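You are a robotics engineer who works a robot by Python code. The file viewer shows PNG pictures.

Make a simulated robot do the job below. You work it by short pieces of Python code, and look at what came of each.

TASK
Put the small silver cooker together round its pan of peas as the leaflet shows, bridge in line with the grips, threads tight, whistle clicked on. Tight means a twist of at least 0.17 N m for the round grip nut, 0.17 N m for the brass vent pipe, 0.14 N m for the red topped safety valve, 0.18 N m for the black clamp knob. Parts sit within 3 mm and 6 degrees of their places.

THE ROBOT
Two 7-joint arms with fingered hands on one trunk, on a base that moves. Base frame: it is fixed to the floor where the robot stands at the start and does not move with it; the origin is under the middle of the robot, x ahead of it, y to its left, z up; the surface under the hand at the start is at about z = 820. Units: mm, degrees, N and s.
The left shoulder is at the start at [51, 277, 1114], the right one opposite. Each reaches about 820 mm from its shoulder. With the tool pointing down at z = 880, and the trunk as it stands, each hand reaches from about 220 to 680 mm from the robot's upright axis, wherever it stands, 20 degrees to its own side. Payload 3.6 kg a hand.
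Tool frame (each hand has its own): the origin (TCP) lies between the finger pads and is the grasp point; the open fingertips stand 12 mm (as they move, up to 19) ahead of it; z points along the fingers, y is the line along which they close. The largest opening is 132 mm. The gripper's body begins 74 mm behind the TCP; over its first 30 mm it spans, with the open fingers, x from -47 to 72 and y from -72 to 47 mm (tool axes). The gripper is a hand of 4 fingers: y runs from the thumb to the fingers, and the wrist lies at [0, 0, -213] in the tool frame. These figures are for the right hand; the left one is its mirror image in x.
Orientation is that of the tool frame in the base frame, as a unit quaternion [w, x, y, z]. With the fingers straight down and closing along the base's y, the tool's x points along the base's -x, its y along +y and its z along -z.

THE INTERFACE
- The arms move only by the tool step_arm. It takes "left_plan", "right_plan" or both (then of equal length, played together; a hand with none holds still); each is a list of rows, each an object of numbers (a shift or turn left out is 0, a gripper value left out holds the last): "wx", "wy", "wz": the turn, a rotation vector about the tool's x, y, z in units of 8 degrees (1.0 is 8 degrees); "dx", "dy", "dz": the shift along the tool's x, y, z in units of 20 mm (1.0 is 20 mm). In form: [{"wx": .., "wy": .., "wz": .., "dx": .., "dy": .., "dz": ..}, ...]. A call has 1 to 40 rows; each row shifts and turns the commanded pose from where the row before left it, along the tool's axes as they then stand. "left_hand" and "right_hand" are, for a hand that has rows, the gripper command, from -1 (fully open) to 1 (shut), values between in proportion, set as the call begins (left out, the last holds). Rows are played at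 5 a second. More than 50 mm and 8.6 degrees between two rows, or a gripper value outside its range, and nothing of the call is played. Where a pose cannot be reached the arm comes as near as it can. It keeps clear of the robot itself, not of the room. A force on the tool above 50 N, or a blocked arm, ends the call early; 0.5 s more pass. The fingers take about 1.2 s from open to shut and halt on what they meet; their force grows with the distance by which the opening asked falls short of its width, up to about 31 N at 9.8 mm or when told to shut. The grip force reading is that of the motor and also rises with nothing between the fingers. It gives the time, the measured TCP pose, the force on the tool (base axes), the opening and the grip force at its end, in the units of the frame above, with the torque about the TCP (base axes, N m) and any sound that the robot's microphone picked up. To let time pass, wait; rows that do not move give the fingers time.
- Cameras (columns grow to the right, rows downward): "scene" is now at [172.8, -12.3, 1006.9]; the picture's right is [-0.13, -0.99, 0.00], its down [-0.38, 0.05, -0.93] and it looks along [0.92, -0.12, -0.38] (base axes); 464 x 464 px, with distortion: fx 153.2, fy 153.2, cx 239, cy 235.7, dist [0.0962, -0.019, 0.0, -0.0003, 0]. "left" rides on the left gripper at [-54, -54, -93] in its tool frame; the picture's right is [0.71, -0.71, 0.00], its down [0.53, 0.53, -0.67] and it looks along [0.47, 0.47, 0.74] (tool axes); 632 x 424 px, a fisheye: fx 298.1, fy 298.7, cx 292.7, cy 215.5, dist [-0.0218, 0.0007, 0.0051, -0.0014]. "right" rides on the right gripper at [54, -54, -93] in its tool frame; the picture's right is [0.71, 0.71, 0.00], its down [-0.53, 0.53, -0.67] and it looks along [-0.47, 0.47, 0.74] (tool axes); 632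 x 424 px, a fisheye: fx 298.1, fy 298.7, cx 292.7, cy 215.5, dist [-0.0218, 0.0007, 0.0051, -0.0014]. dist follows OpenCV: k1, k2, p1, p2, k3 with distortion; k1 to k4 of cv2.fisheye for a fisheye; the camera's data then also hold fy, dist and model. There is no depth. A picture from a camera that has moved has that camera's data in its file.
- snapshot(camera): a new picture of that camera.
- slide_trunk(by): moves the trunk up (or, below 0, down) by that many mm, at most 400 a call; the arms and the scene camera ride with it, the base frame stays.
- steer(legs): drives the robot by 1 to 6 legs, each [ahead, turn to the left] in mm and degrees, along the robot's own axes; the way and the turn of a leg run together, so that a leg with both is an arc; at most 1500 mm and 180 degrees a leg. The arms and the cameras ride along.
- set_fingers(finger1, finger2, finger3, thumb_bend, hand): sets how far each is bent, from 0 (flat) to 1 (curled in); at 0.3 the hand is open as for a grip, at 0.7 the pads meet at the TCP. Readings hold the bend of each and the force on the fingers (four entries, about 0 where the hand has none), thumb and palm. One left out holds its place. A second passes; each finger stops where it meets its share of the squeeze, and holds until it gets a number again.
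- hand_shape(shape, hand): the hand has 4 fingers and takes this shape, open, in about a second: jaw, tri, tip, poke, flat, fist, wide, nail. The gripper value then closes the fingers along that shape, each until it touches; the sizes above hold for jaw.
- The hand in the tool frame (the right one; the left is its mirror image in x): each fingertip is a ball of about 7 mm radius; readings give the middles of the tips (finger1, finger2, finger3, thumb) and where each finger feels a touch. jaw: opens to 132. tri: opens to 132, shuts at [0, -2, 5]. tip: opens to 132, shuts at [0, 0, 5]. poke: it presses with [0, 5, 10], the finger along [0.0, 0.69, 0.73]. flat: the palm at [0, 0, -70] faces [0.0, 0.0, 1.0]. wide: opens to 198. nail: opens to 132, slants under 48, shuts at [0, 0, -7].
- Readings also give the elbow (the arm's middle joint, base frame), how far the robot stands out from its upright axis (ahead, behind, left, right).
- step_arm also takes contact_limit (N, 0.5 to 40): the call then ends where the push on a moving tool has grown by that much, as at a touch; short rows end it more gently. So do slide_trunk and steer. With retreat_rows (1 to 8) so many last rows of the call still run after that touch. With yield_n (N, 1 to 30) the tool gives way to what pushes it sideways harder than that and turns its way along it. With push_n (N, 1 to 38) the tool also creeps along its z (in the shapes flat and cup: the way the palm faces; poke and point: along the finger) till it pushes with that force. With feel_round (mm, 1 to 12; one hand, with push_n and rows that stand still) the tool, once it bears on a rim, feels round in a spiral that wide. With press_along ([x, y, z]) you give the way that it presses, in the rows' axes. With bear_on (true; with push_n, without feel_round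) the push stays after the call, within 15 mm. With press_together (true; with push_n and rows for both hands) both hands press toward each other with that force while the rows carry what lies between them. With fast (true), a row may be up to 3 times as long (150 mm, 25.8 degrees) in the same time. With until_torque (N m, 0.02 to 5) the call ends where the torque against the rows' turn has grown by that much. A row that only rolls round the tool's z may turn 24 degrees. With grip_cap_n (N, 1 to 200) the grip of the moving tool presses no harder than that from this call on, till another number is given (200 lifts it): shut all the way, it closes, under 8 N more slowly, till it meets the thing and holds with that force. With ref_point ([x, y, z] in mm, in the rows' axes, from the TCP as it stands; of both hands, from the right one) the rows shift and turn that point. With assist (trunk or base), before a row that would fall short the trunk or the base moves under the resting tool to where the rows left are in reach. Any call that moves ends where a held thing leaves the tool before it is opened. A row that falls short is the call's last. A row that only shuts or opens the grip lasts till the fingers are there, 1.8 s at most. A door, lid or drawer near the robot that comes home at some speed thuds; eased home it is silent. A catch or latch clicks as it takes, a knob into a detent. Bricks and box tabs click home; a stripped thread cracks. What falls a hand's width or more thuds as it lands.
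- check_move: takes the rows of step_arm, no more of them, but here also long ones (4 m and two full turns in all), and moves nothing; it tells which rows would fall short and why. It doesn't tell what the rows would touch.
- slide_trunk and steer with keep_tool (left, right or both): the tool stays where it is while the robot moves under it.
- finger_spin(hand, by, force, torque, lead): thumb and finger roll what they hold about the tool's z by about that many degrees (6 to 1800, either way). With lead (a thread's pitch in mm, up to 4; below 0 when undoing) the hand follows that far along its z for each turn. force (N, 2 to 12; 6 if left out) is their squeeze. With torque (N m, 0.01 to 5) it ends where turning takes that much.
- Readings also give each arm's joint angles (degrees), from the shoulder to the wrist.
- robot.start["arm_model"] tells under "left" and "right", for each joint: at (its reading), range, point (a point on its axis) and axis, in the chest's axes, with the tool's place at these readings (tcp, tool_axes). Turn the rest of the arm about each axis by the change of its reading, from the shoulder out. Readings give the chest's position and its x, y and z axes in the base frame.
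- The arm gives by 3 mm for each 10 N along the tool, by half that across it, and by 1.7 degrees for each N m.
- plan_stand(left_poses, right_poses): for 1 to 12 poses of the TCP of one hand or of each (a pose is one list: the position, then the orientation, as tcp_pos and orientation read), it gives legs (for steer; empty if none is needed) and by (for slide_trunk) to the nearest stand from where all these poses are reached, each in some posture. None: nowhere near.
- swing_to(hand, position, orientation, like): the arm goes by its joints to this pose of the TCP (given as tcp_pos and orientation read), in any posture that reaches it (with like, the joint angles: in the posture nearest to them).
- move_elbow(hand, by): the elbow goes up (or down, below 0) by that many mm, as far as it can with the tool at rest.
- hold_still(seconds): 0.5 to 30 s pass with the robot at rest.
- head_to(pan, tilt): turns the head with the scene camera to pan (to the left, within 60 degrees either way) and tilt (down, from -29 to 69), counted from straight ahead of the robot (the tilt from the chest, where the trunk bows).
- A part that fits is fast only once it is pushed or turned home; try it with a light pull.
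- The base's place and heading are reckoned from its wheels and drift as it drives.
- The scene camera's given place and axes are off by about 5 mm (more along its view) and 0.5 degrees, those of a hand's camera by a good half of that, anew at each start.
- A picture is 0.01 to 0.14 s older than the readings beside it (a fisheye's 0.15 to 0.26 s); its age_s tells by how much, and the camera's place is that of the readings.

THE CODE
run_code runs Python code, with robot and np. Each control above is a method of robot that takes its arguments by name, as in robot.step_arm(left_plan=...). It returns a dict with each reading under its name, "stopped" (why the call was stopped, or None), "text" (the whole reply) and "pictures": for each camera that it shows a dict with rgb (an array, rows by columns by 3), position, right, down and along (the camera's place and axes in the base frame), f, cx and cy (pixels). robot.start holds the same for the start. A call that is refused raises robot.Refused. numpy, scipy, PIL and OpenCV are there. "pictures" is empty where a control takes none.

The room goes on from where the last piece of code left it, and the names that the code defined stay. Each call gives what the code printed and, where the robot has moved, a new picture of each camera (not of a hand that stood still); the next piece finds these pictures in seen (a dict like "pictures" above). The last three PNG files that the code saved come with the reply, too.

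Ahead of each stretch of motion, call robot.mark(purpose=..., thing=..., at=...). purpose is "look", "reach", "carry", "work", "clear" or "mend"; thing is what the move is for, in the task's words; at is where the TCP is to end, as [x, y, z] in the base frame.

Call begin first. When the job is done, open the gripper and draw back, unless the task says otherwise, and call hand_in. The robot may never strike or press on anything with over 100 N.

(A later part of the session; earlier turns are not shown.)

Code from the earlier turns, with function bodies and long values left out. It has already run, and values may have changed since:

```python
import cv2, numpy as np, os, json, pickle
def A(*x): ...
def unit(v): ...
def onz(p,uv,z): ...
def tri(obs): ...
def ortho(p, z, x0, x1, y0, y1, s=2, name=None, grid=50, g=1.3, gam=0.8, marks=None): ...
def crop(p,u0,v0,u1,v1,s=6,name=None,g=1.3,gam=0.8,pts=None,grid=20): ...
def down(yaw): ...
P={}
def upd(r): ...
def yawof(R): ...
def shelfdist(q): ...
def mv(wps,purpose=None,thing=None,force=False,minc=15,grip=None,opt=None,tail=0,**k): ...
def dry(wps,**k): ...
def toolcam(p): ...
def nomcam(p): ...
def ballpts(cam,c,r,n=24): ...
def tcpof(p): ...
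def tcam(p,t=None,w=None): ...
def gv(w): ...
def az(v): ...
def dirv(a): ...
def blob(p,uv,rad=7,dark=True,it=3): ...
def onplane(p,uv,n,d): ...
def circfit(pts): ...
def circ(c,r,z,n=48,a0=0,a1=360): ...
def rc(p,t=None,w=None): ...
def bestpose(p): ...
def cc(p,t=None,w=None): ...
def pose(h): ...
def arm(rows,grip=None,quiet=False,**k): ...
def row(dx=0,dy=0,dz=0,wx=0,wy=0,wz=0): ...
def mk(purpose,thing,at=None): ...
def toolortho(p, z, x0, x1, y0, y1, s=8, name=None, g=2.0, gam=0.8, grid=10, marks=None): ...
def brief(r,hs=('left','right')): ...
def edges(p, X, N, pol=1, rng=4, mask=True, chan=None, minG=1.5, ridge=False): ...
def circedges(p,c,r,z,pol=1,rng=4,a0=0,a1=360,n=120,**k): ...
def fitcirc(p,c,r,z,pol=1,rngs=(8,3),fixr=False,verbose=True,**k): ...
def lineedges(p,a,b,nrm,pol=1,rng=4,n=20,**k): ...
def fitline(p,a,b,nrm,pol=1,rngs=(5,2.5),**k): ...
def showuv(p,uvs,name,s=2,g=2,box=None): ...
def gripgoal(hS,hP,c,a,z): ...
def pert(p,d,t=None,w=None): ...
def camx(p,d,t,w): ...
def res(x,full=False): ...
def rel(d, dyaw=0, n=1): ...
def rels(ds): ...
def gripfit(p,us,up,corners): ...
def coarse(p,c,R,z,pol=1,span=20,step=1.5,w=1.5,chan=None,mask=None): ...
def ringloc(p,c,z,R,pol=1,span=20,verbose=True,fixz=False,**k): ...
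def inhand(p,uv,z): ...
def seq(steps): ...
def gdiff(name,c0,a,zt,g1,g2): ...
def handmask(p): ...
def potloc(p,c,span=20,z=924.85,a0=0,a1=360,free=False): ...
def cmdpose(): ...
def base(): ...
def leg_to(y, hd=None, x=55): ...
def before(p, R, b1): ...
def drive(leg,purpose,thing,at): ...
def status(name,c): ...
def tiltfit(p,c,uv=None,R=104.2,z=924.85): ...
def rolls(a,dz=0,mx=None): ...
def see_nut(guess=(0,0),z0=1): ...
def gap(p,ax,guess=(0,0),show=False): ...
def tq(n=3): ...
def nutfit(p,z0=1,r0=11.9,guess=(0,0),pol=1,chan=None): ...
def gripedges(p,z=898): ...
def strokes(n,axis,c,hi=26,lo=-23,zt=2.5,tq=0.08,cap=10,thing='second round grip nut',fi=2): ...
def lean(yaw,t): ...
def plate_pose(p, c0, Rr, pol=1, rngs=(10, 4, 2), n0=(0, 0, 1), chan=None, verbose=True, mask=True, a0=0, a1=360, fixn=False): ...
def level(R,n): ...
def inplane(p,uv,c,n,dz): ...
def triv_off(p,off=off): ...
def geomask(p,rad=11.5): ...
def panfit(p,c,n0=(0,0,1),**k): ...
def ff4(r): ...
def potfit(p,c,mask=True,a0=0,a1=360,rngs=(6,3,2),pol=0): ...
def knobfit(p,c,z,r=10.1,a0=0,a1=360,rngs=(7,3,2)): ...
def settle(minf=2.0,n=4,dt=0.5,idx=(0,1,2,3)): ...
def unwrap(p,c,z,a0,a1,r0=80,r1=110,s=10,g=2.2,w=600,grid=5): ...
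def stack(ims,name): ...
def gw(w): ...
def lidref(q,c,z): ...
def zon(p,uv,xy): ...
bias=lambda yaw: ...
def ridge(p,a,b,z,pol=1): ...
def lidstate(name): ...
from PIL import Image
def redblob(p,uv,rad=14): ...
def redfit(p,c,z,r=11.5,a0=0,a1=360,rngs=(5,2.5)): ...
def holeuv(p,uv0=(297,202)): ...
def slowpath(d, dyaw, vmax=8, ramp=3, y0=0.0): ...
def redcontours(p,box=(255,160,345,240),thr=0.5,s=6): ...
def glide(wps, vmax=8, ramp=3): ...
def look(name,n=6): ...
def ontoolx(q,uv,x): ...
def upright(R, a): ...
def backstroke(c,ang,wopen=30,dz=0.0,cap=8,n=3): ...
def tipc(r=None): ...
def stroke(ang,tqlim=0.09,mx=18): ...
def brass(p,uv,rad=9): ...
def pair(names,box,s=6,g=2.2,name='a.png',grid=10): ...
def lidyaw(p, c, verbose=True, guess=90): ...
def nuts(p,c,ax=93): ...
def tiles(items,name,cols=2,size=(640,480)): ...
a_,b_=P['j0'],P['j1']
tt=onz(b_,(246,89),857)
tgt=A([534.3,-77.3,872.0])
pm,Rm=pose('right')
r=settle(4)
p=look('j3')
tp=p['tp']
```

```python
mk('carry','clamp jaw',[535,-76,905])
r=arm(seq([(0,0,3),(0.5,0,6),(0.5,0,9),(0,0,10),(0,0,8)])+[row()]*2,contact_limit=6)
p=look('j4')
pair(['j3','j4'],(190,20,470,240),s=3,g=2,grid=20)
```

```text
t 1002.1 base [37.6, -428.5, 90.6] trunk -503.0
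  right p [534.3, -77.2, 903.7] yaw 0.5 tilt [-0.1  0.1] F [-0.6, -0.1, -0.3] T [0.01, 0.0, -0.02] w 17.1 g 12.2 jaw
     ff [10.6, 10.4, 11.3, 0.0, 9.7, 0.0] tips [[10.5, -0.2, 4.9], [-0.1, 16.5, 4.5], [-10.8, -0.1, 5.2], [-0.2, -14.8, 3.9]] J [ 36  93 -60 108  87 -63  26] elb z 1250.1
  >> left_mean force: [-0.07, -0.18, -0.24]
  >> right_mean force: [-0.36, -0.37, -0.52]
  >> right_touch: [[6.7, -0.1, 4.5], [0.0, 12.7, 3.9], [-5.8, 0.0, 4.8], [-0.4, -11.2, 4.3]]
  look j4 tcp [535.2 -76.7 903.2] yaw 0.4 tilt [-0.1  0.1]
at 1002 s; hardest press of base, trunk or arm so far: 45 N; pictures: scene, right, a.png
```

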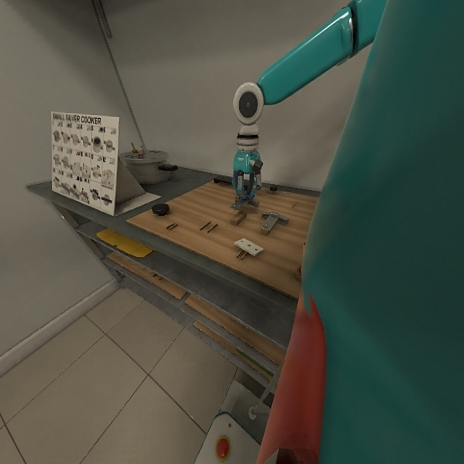

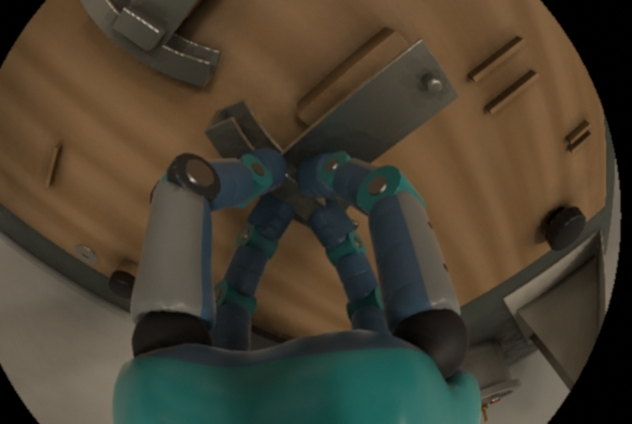

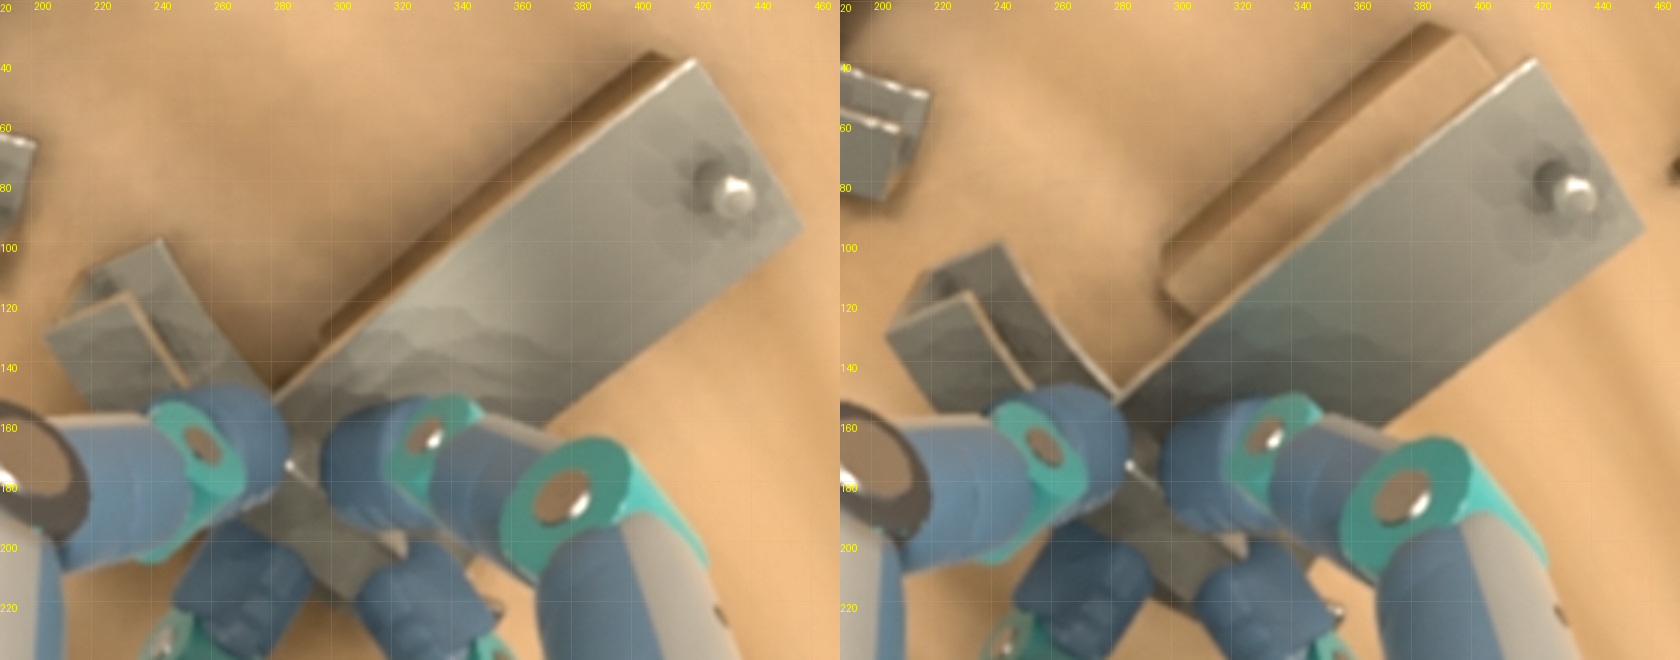

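```python
wps=[(A([570,-76,945]),down(1)),(A([735,-78,1003]),down(4))]
dry(wps)
mk('carry','clamp jaw',[735,-78,1003])
r=arm(glide(wps,vmax=24,ramp=2))
if not r['stopped']:
    leg,b1=leg_to(205,x=40); print(leg,b1)
    r=drive(leg,'carry','clamp jaw',[740,555,1003])
    r=upd(robot.hold_still(seconds=0.5))
    p=look('j5')
    crop(p,0,0,632,424,s=2,name='a.png',g=1.7,grid=100)
    c,n=plate_pose(p,A([630,557,935]),108.1,pol=0,mask=geomask(p),fixn=True,rngs=(16,6,2))
```

```text
clear: shelf 137 leaflet arm 304 hand 308 | elbow z 1258..1290 end [ 624. -337. 1283.] J [ 38. 100. -57.  71. 108. -75. -22.] err 0.0
every row is in reach
t 1004.9 base [37.6, -428.5, 90.6] trunk -503.0
  right p [738.0, -78.0, 1001.9] yaw 3.9 tilt [-0.3 -0. ] F [0.4, 0.6, -0.8] T [0.0, -0.01, 0.01] w 17.1 g 11.9 jaw
     ff [9.6, 10.5, 11.0, 0.1, 10.3, 0.1] tips [[10.5, -0.2, 4.9], [-0.1, 16.5, 4.5], [-10.8, -0.1, 5.2], [-0.2, -14.8, 3.9]] J [ 36 100 -55  71 108 -75 -22] elb z 1283.4
  >> right_touch: [[6.1, -1.0, 4.5], [-0.2, 12.9, 4.1], [-5.4, -0.2, 5.2], [0.5, -10.6, 4.1]]
[633.5, -1.6341253763673649] [ 40.   205.    88.97]
t 1009.1 base [37.9, 218.9, 89.1] trunk -503.0
  right p [743.1, 548.9, 1001.6] yaw 2.4 tilt [-0.2  0.1] F [0.0, 0.7, -1.3] T [0.0, 0.02, 0.01] w 17.1 g 11.8 jaw
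     ff [9.7, 11.3, 10.9, 0.0, 10.8, 0.0] tips [[10.5, -0.2, 4.9], [-0.1, 16.5, 4.5], [-10.8, -0.1, 5.2], [-0.2, -14.8, 3.9]] J [ 36 100 -55  71 108 -75 -22] elb z 1281.2
  >> right_touch: [[6.0, 0.3, 4.9], [0.5, 13.6, 3.7], [-6.0, 0.5, 5.3], [0.2, -11.0, 3.8]]
  look j5 tcp [ 742.5  549.1 1002.3] yaw 2.4 tilt [-0.3  0.1]
  disc centre [622.3  558.12 936.07] tilt [0. 0.] n 54 med 0.09 | in tool [119.37  13.83  66.8 ]
at 1010 s; hardest press of base, trunk or arm so far: 45 N; pictures: scene, right, left, a.png
```

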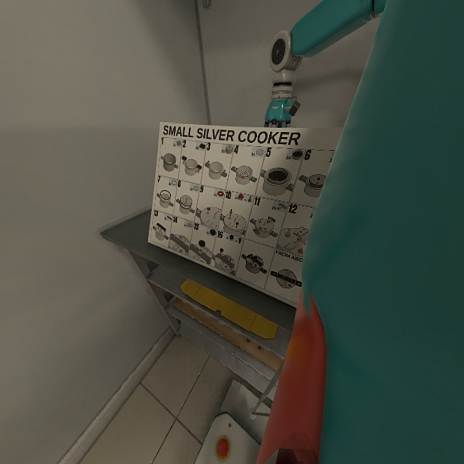

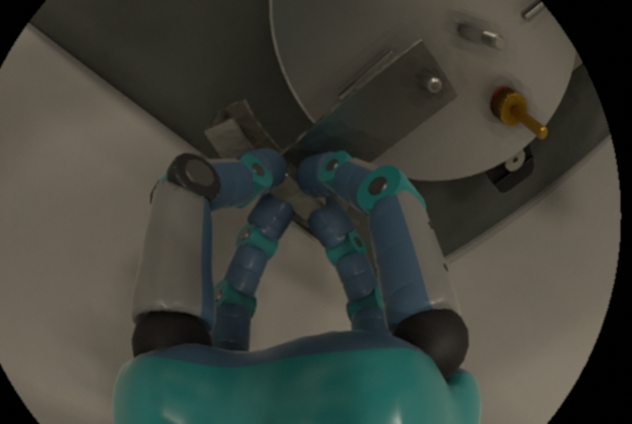

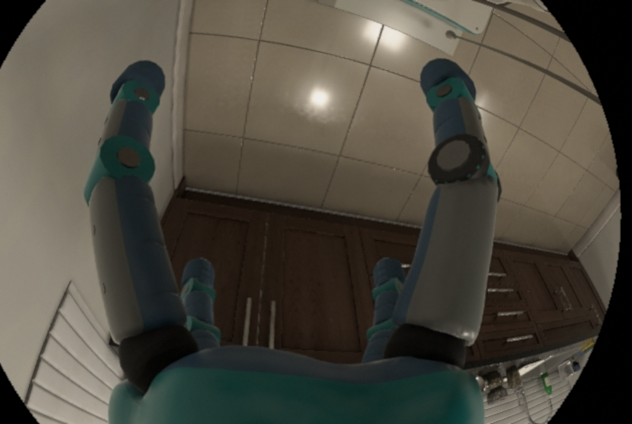

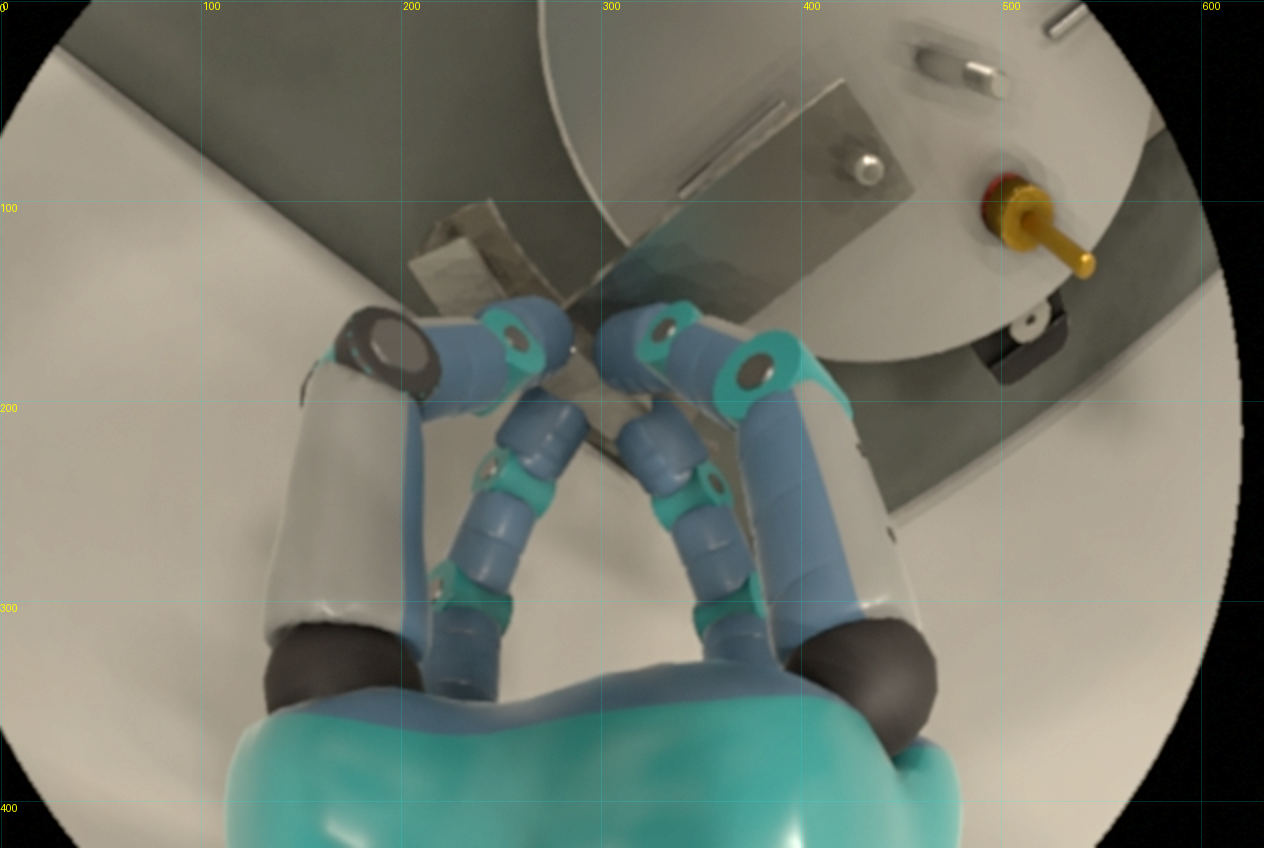

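```python
p=P['j5']
ZP=14.6
c1=inhand(p,(421,39.5),ZP); c2=inhand(p,(457,95.5),ZP); e1=inhand(p,(281,154),ZP); e2=inhand(p,(374,162),ZP); print(c1,c2,e1,e2)
jd=unit(unit(c1-e1)+unit(c2-e2)); jend=(c1+c2)/2; print('dir in tool',az(jd),'end',jend,'w',np.linalg.norm(c1-c2))
vp=onz(p,(512,108),c[2]+10.8); print('vent az',az(vp-c), 'rail',az(onz(p,(339,97),c[2]+3)-onz(p,(391,51.5),c[2]+3)),'stud',onz(p,(496,42.5),c[2]+37.5))
def jawpose(c,ang,Rend,h):
    # jaw's inner end at radius Rend along azimuth ang, arm top h above the lid
    yaw=ang+az(jd)
    R=down(yaw); return c+Rend*dirv(ang)+A([0,0,h])-R@jend,R
LA=94.0
t,R=jawpose(c,LA-90,14+16,2.5+13); print(t,yawof(R),R@jd)
mk('carry','clamp jaw',t)
r=arm(glide([(t+A([4,-2,20]),R),(t,R)],vmax=10,ramp=2)+[row()]*2,contact_limit=3)
p=look('j6'); c,n=plate_pose(p,c,108.1,pol=0,mask=geomask(p),fixn=True)
ortho(p,c[2]+3,610,760,500,620,s=7,name='a.png',grid=10,g=2.2)
```

```text
[ 80.09 -15.03  14.6 ] [80.04 14.27 14.6 ] [  5.64 -15.05  14.6 ] [32.06 16.12 14.6 ]
dir in tool -1.096116084231322 end [80.06 -0.38 14.6 ] w 29.302821979843657
vent az 94.53271313064374 rail 4.637694193757502 stud [624.88 557.65 973.57]
[732.17 564.65 966.17] 2.9038839157686787 [-1.   -0.07  0.  ]
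t 1012.3 base [37.9, 218.9, 89.1] trunk -503.0
  right p [733.0, 566.5, 966.7] yaw 2.7 tilt [-0.5 -0. ] F [-0.6, -0.2, -0.9] T [-0.03, -0.02, 0.0] w 17.0 g 12.0 jaw
     ff [8.9, 11.1, 10.4, 0.0, 10.5, 0.0] tips [[10.5, -0.2, 4.9], [-0.1, 16.5, 4.5], [-10.8, -0.1, 5.2], [-0.2, -14.8, 3.9]] J [ 36  95 -55  70 105 -73 -20] elb z 1257.1
  >> left_mean force: [-0.32, -0.13, -0.21]
  >> right_mean force: [-0.12, 0.1, -0.4]
  >> right_touch: [[6.0, -0.2, 5.2], [0.4, 12.8, 3.9], [-6.3, -0.4, 4.6], [0.1, -11.1, 3.6]]
  look j6 tcp [732.9 566.2 966.9] yaw 2.8 tilt [-0.4  0.1]
  disc centre [621.82 559.44 935.88] tilt [0. 0.] n 44 med 0.10 | in tool [111.09  -1.4   31.78]
at 1012 s; hardest press of base, trunk or arm so far: 45 N; pictures: scene, right, a.png
```

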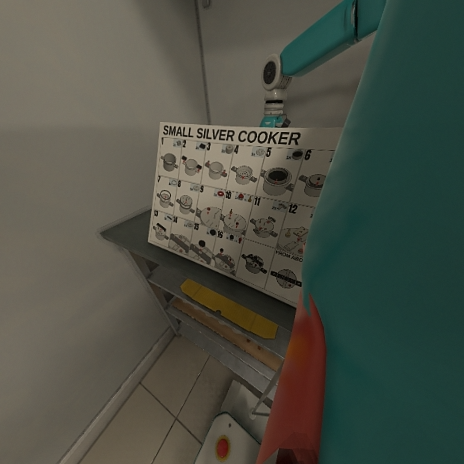

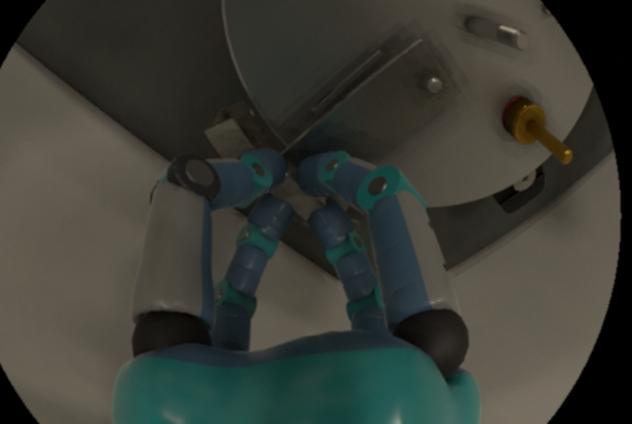

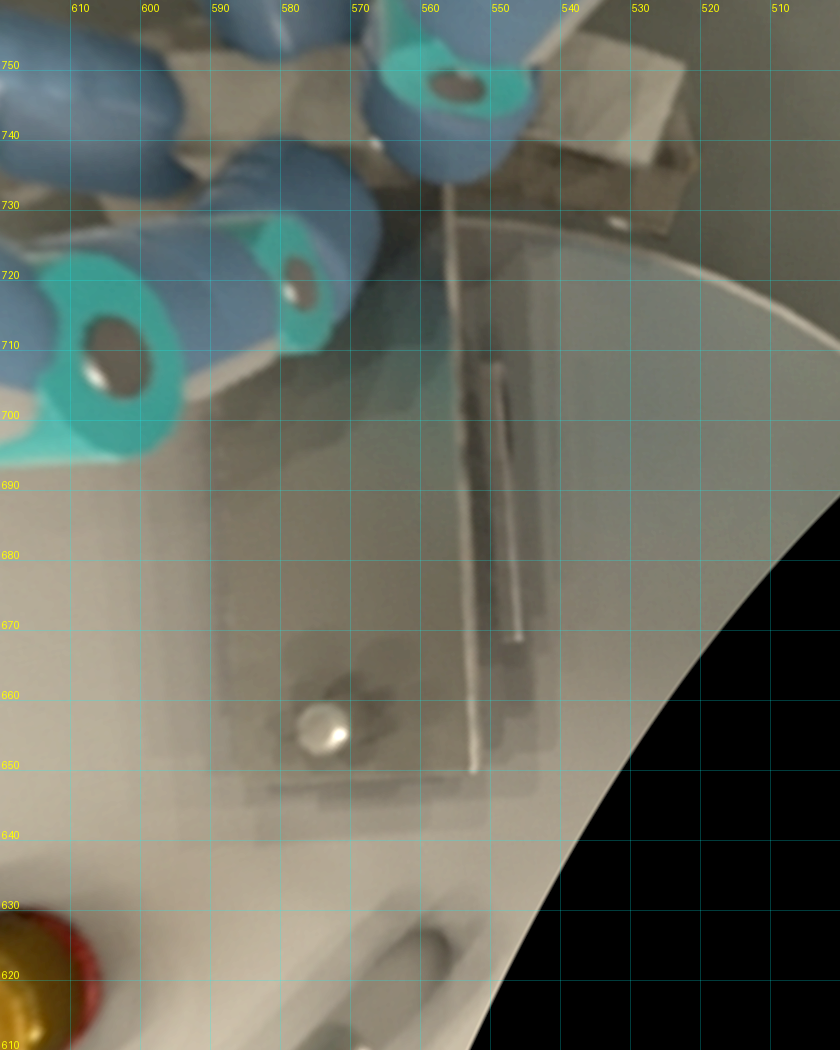

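```python
jd=A([1.,0,0]); jend=A([80.06,-0.3,14.6])
r=arm(seq([(-0.3,0.7,-2,0.5),(-0.4,0.8,-3,0.6),(-0.3,0.5,-3,0.4),(0,0,-1.5,0)])+[row()]*2,contact_limit=2.5)
p=look('j7'); c,n=plate_pose(p,c,108.1,pol=0,mask=geomask(p),fixn=True)
ortho(p,c[2]+3,610,760,500,620,s=7,name='a.png',grid=10,g=2.4)
print('edge',p['tp']+p['tR']@A([80.09,-15.03,14.6]),p['tp']+p['tR']@A([25,-15.03,14.6]))
```

```text
t 1014.0 base [37.9, 218.9, 89.1] trunk -503.0
  right p [731.9, 568.4, 955.9] yaw 4.5 tilt [0.1 0.1] F [-0.3, -0.8, -0.9] T [0.02, 0.02, 0.0] w 17.8 g 12.3 jaw
     ff [9.3, 11.4, 10.6, 0.1, 11.0, 0.1] tips [[10.5, -0.2, 4.9], [-0.1, 16.5, 4.5], [-10.8, -0.1, 5.2], [-0.2, -14.8, 3.9]] J [ 36  94 -56  70 104 -72 -21] elb z 1255.2
  >> left_mean force: [0.18, 0.44, -0.03]
  >> right_mean force: [0.17, -0.13, -0.4]
  >> right_touch: [[6.1, 0.3, 5.5], [0.3, 13.4, 3.6], [-5.7, -0.2, 4.8], [-0.6, -10.8, 3.8]]
  look j7 tcp [731.4 568.2 956.2] yaw 4.4 tilt [0.1 0.1]
  disc centre [622.35 559.75 935.47] tilt [ 0. -0.] n 41 med 0.10 | in tool [109.4   -0.06  20.48]
edge [652.71 547.06 941.39] [707.64 551.29 941.51]
at 1014 s; hardest press of base, trunk or arm so far: 45 N; pictures: scene, right, a.png
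```

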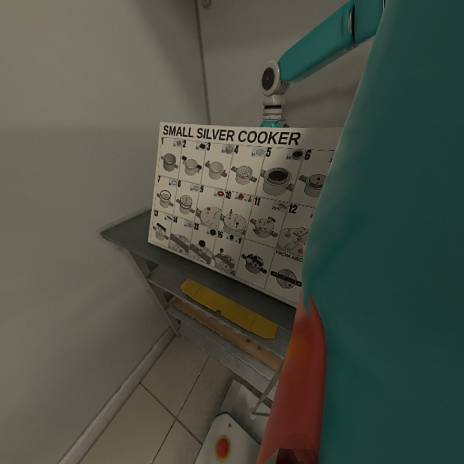

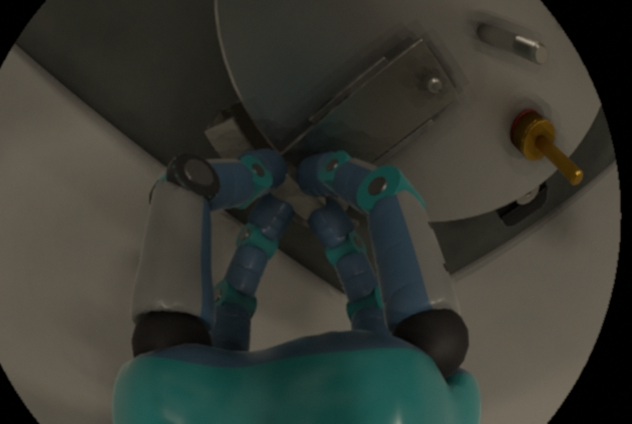

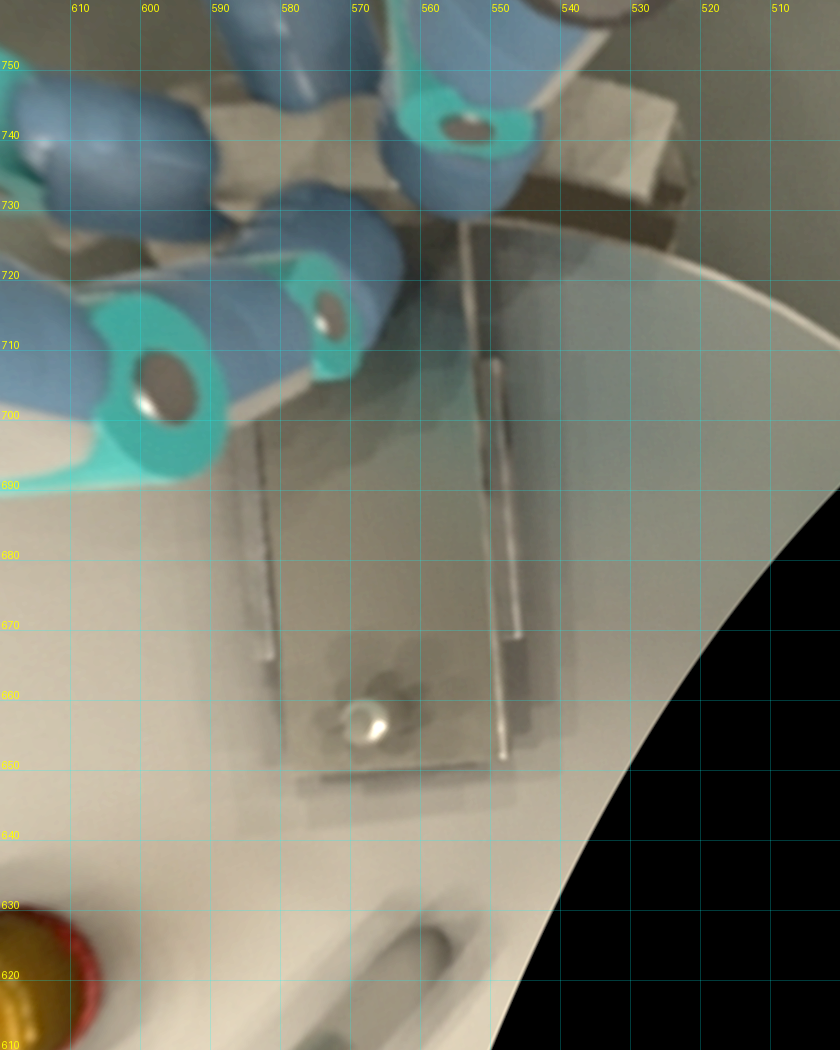

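```python
r=arm(seq([(-0.1,1.0,-0.3),(0,0,-0.8),(0,0,-0.8),(0,0,-0.8),(0,0,-0.8),(0,0,-0.8),(0,0,-0.8)]),contact_limit=1.8)
r=upd(robot.hold_still(seconds=0.5)); print(r['right_mean force'],r['right_torque'])
p=look('j8'); c,n=plate_pose(p,c,108.1,pol=0,mask=geomask(p),fixn=True)
ortho(p,c[2]+3,610,760,500,620,s=7,name='a.png',grid=10,g=2.4)
pair(['j7','j8'],(290,20,470,180),s=4,g=2.4,grid=20,name='b.png')
```

```text
t 1015.5 base [37.9, 218.9, 89.0] trunk -503.0
  right p [730.3, 568.6, 955.7] yaw 4.5 tilt [0.1 0.1] F [1.3, 0.3, 1.7] T [-0.03, -0.03, 0.0] w 17.8 g 11.9 jaw
     ff [9.8, 11.6, 11.3, 0.1, 11.2, 0.0] tips [[10.5, -0.2, 4.9], [-0.1, 16.5, 4.5], [-10.8, -0.1, 5.2], [-0.2, -14.8, 3.9]] J [ 36  94 -56  70 104 -72 -21] elb z 1248.8
  >> right_touch: [[5.8, 0.4, 4.9], [0.1, 13.4, 4.3], [-5.9, 0.5, 4.8], [-0.6, -11.4, 4.3]]
  >> stopped in row 5 (right hand): the force on the tool changed by as much as was asked; the commanded pose now lies on the row's line, as far along as the tool got
[1.06, 0.13, 0.97] [-0.05, -0.03, 0.03]
  look j8 tcp [730.6 568.3 954.9] yaw 4.4 tilt [0.1 0.1]
  disc centre [621.94 559.07 935.78] tilt [ 0. -0.] n 42 med 0.10 | in tool [109.07  -0.98  18.93]
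at 1016 s; hardest press of base, trunk or arm so far: 45 N; pictures: scene, a.png, b.png
```

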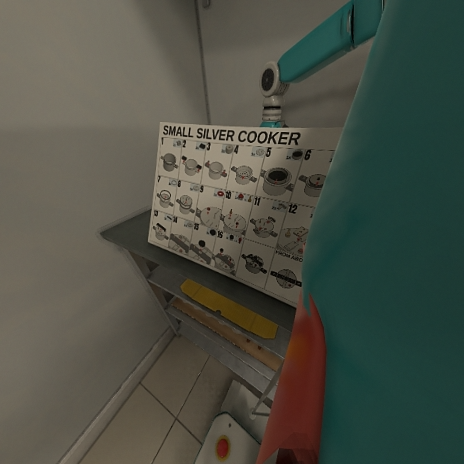

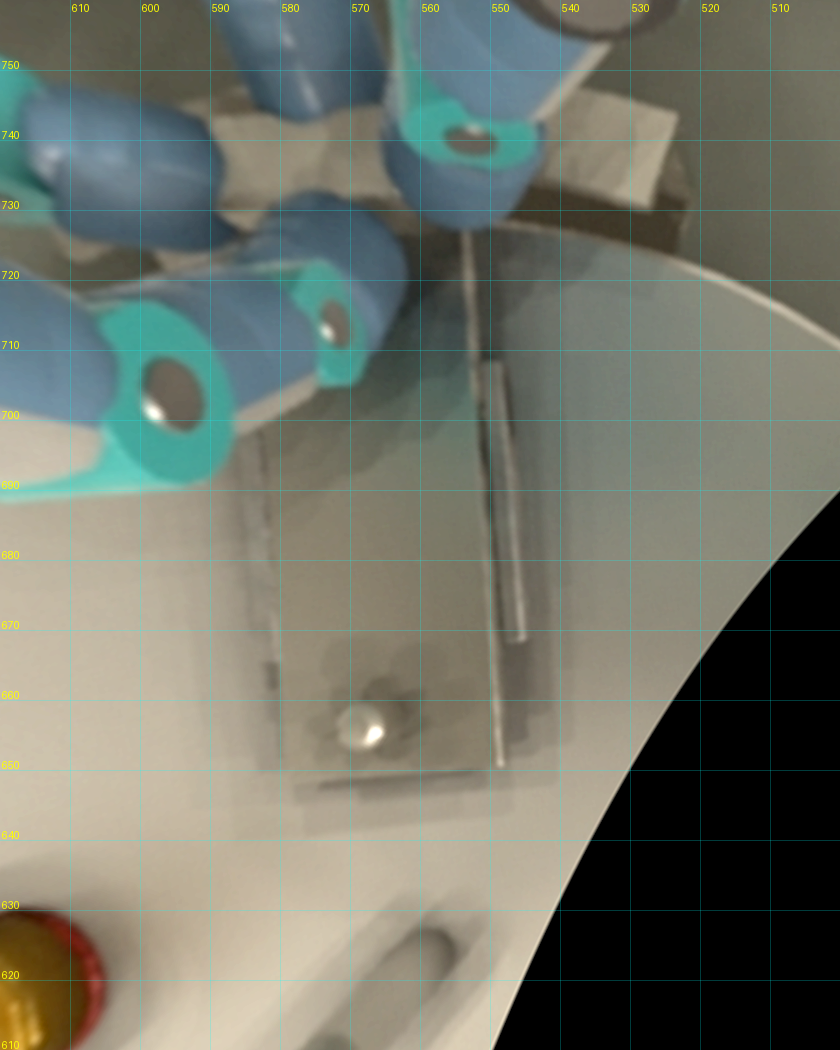

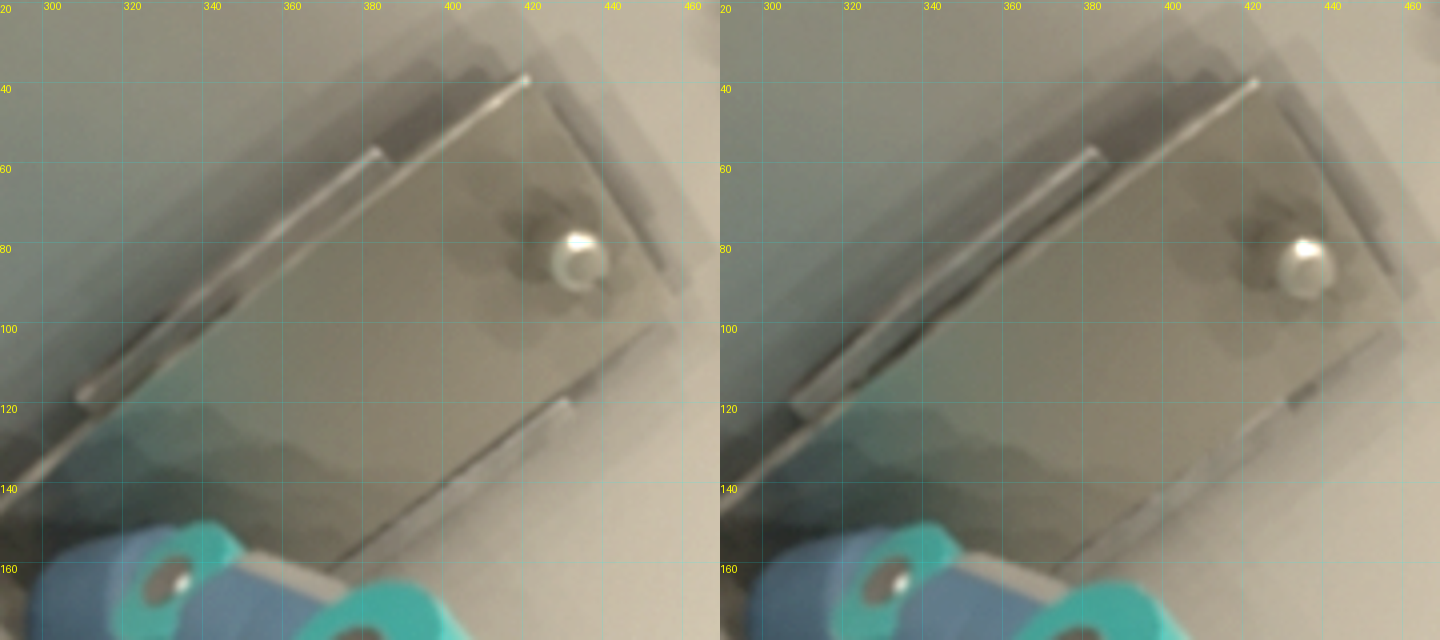

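```python
mk('work','clamp jaw',[717,567.3,954])
r=arm([row()]*5,push_n=2.5)
p=look('j9'); c,n=plate_pose(p,c,108.1,pol=0,mask=geomask(p),fixn=True)
d=-dirv(4.4)
r=arm(seq([tuple(d*1.5)]*12),contact_limit=3)
r=upd(robot.hold_still(seconds=0.5)); print(r['right_mean force'],r['right_torque'])
p=look('j10'); c,n=plate_pose(p,c,108.1,pol=0,mask=geomask(p),fixn=True)
ortho(p,c[2]+3,610,760,500,620,s=7,name='a.png',grid=10,g=2.4)
```

```text
t 1017.5 base [37.9, 218.9, 89.0] trunk -503.0
  right p [731.3, 569.2, 953.5] yaw 4.4 tilt [-0.   0.1] F [0.3, -0.4, 0.9] T [-0.03, 0.02, -0.02] w 17.8 g 12.2 jaw
     ff [10.1, 11.6, 11.0, 0.0, 11.4, 0.0] tips [[10.5, -0.2, 4.9], [-0.1, 16.5, 4.5], [-10.8, -0.1, 5.2], [-0.2, -14.8, 3.9]] J [ 36  93 -56  69 104 -72 -21] elb z 1248.8
  >> left_mean force: [0.03, 0.02, 0.08]
  >> right_mean force: [0.54, 0.18, 1.11]
  >> right_touch: [[6.0, -0.2, 4.8], [0.3, 13.0, 4.5], [-6.5, 0.2, 4.8], [-0.3, -10.3, 4.1]]
  look j9 tcp [731.4 568.4 953.8] yaw 4.4 tilt [-0.   0.1]
  disc centre [622.11 559.11 935.21] tilt [ 0. -0.] n 41 med 0.10 | in tool [109.65  -0.96  18.57]
t 1020.4 base [37.9, 218.9, 89.0] trunk -503.0
  right p [715.6, 566.8, 952.0] yaw 4.2 tilt [0.1 0. ] F [2.9, 0.1, -2.1] T [-0.03, -0.03, -0.01] w 16.1 g 11.4 jaw
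     ff [7.8, 11.1, 9.9, 0.0, 11.3, 0.1] tips [[7.9, -0.1, 3.9], [0.6, 15.3, 2.6], [-8.5, 0.4, 4.3], [0.3, -13.4, 3.3]] J [ 35  95 -55  75 103 -70 -17] elb z 1260.0
  >> right_touch: [[6.1, 0.2, 3.7], [0.2, 12.9, 2.8], [-5.2, 1.0, 4.0], [0.5, -11.4, 4.3]]
[3.32, 0.57, -1.27] [-0.01, -0.04, -0.02]
  look j10 tcp [714.9 566.7 952. ] yaw 4.3 tilt [0.1 0. ]
  disc centre [620.16 558.19 934.76] tilt [0. 0.] n 37 med 0.08 | in tool [95.12 -1.48 17.02]
at 1021 s; hardest press of base, trunk or arm so far: 45 N; pictures: scene, right, a.png
```

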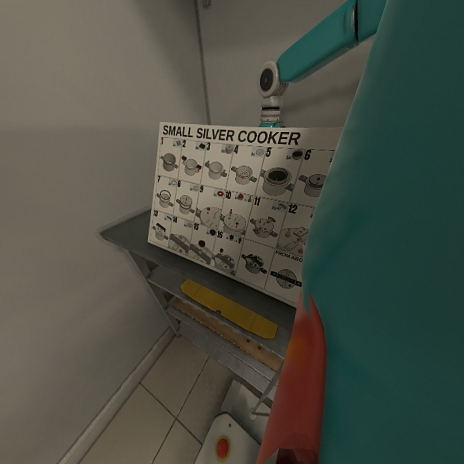

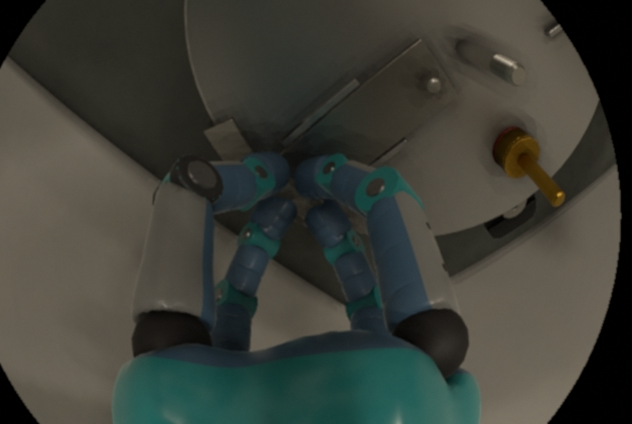

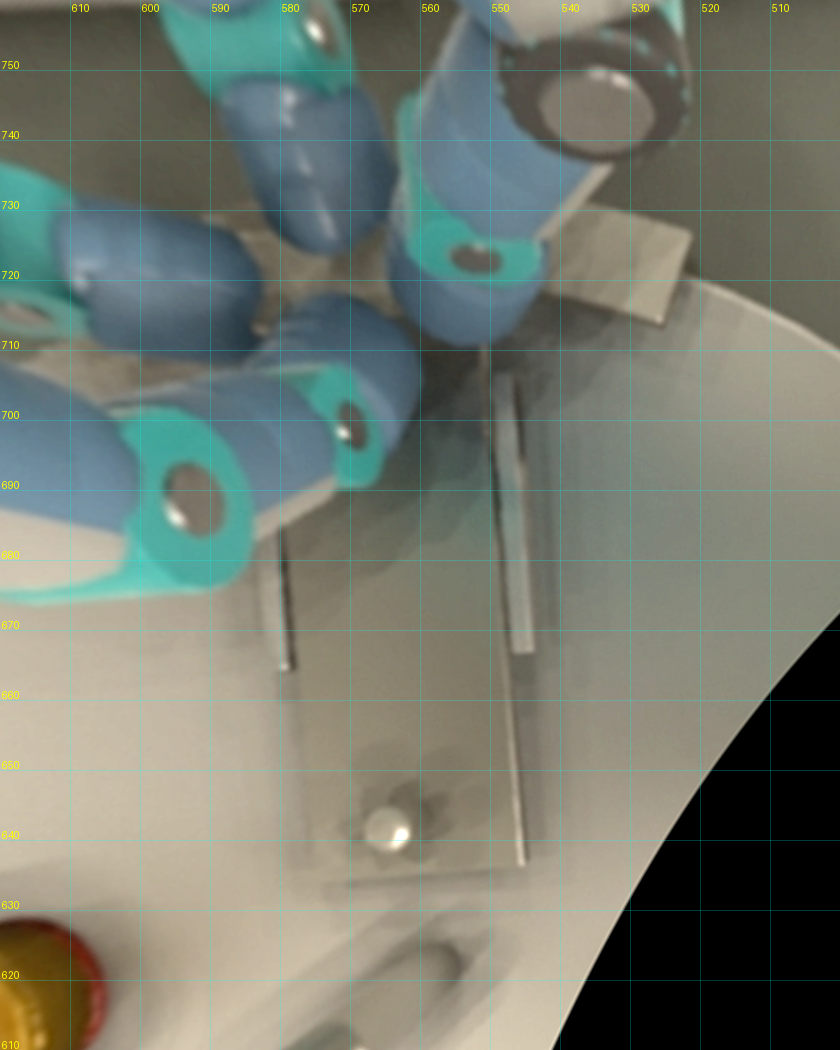

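```python
mk('clear','clamp jaw',[690,540,1008])
r=arm(seq([(0.6,0,0.3)])+[row()]*3,grip=gv(36))
r=arm(glide([(A([715,567,985]),down(4)),(A([690,545,1008]),down(-25))],vmax=16,ramp=2)+[row()]*2)
p=look('j11'); c,n=plate_pose(p,c,108.1,pol=0,mask=geomask(p),fixn=True)
crop(p,0,0,632,424,s=2,name='a.png',g=1.8,grid=100)
ortho(p,c[2]+3,600,760,490,630,s=6,name='b.png',grid=10,g=2.2)
```

```text
t 1022.6 base [37.9, 218.9, 89.0] trunk -503.0
  right p [714.6, 567.3, 952.9] yaw 4.5 tilt [0.2 0. ] F [0.0, 0.2, -0.3] T [-0.03, 0.03, -0.02] w 35.8 g 0.1 jaw
     ff [0.0, 0.0, 0.0, 0.0, 0.1, 0.0] tips [[24.3, 0.4, 5.2], [0.2, 23.9, 5.2], [-25.0, -0.5, 4.8], [0.1, -24.2, 5.3]] J [ 35  95 -55  75 104 -70 -17] elb z 1260.0
  >> left_mean force: [0.04, 0.23, 0.38]
  >> right_mean force: [-0.23, 0.16, 0.09]
t 1024.7 base [37.9, 218.9, 89.0] trunk -503.0
  right p [688.1, 542.5, 1009.1] yaw -24.8 tilt [ 0.1 -0. ] F [-0.4, 0.0, 0.1] T [-0.01, -0.01, 0.02] w 35.8 g 0.0 jaw
     ff [0.0, 0.1, 0.1, 0.1, 0.0, 0.1] tips [[25.2, -0.3, 4.7], [0.2, 23.9, 5.2], [-25.0, -0.5, 4.8], [0.1, -24.2, 5.3]] J [ 34 106 -54  87 108 -71  17] elb z 1305.4
  >> left_mean force: [0.13, -0.52, 0.27]
  >> right_mean force: [-0.04, 0.45, -0.12]
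  look j11 tcp [ 688.6  543.  1009.1] yaw -24.9 tilt [ 0.1 -0. ]
  disc centre [620.59 558.48 936.21] tilt [0. 0.] n 48 med 0.07 | in tool [ 68.28 -14.63  72.77]
at 1025 s; hardest press of base, trunk or arm so far: 45 N; pictures: scene, right, a.png, b.png
```

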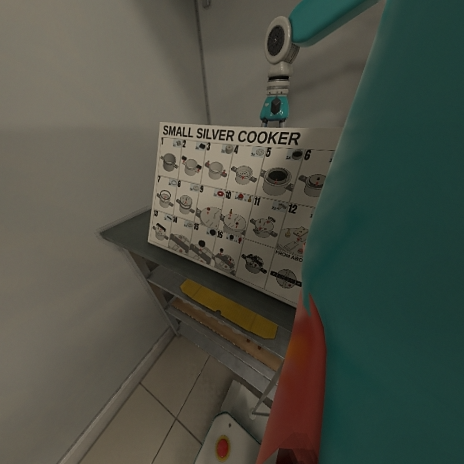

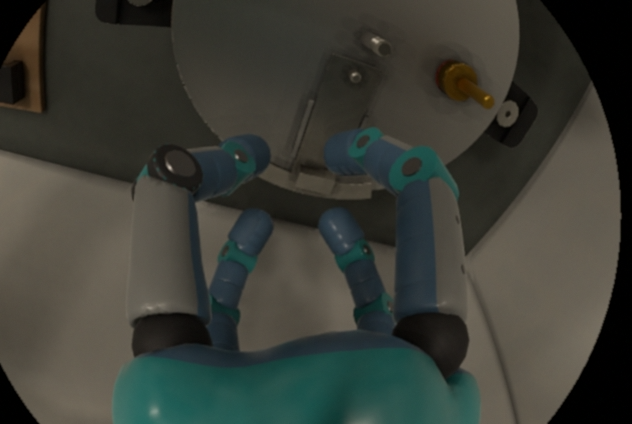

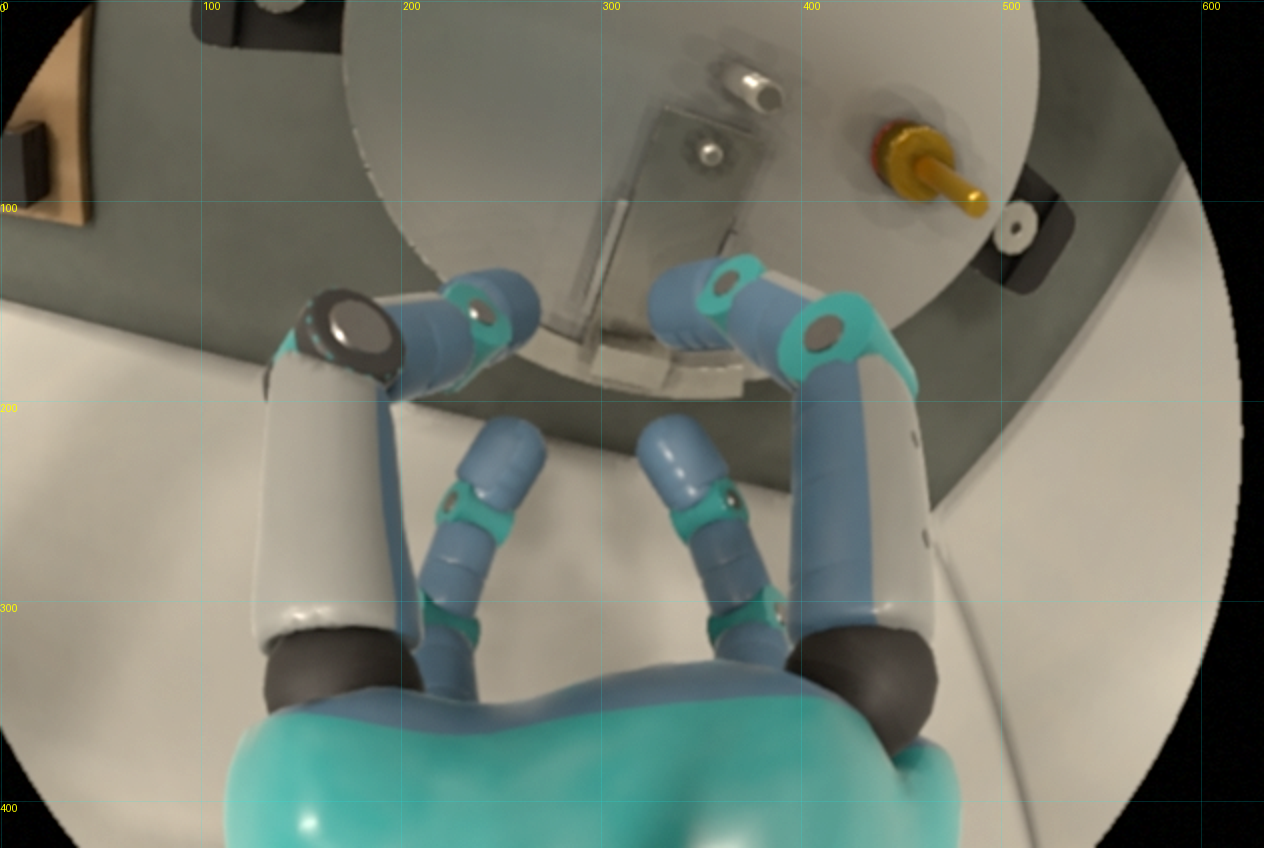

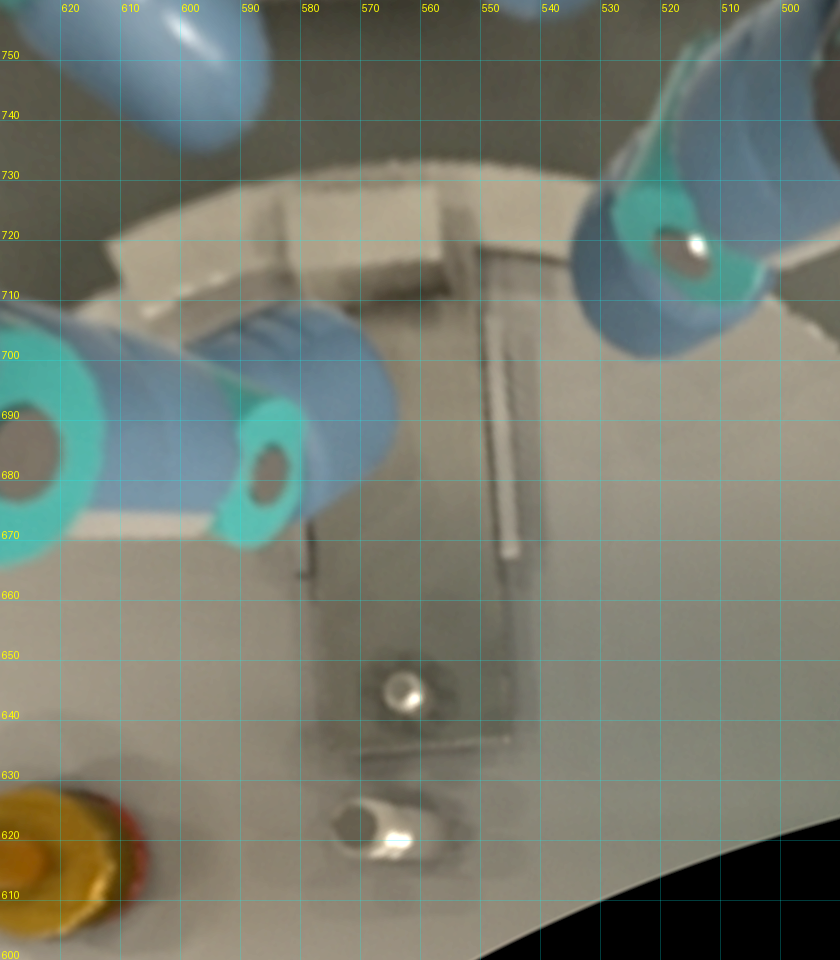

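```python
print(pose('right'), base())
```

```text
(array([ 688.56,  543.04, 1009.1 ]), array([[-0.91,  0.42,  0.  ],
       [ 0.42,  0.91, -0.  ],
       [-0.  ,  0.  , -1.  ]])) [ 37.9 218.9  89. ]
at 1025 s; hardest press of base, trunk or arm so far: 45 N; pictures: none, as the robot has not moved
```

```python
print(list(P.keys())[-60:])
for k in ['j0','j1','j2','j3','j4','j11']:
    print(k,P[k]['position'],P[k].get('tp'))
Image.fromarray(P['j0']['rgb']).resize((1264,848)).save('a.png')
Image.fromarray(P['j1']['rgb']).resize((1264,848)).save('b.png')
Image.fromarray(P['j11']['rgb']).resize((1264,848)).save('c.png')
print(jd,jend)
```

```text
['v5', 'v6', 'v7', 'v8', 'v9', 'v10', 'v11', 'v12', 'v13', 'v14', 'v15', 'v16', 'v17', 'v18', 'v19', 'v20', 'v21', 'sv0', 'sv1', 'sv2', 'sv3', 'sv4', 'sv5', 'sv6', 'sv7', 'sv8', 'sv9', 'sv10', 'sv11', 's13', 'sv12', 'sv13', 'sv14', 'sv15', 'sv16', 'sv17', 'sv18', 'sv19', 'sv20', 'sv21', 'sv22', 'ld0', 'ld1', 'ld2', 'ld3', 'ld4', 'ld5', 'j0', 's14', 'j1', 'j2', 'j3', 'j4', 'j5', 'j6', 'j7', 'j8', 'j9', 'j10', 'j11']
j0 [ 573.72 -130.93 1101.83] [ 602.74  -58.51 1006.86]
j1 [ 480.84 -132.04  999.82] [534.79 -75.88 904.72]
j2 [ 481.38 -136.71  960.78] [534.47 -79.62 865.75]
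j3 [ 481.74 -133.56  962.25] [534.94 -76.55 867.23]
j4 [ 482.   -133.7   998.25] [535.18 -76.73 903.2 ]
j11 [ 615.96  514.48 1104.09] [ 688.56  543.04 1009.1 ]
[1. 0. 0.] [80.06 -0.3  14.6 ]
at 1025 s; hardest press of base, trunk or arm so far: 45 N; pictures: a.png, b.png, c.png
```

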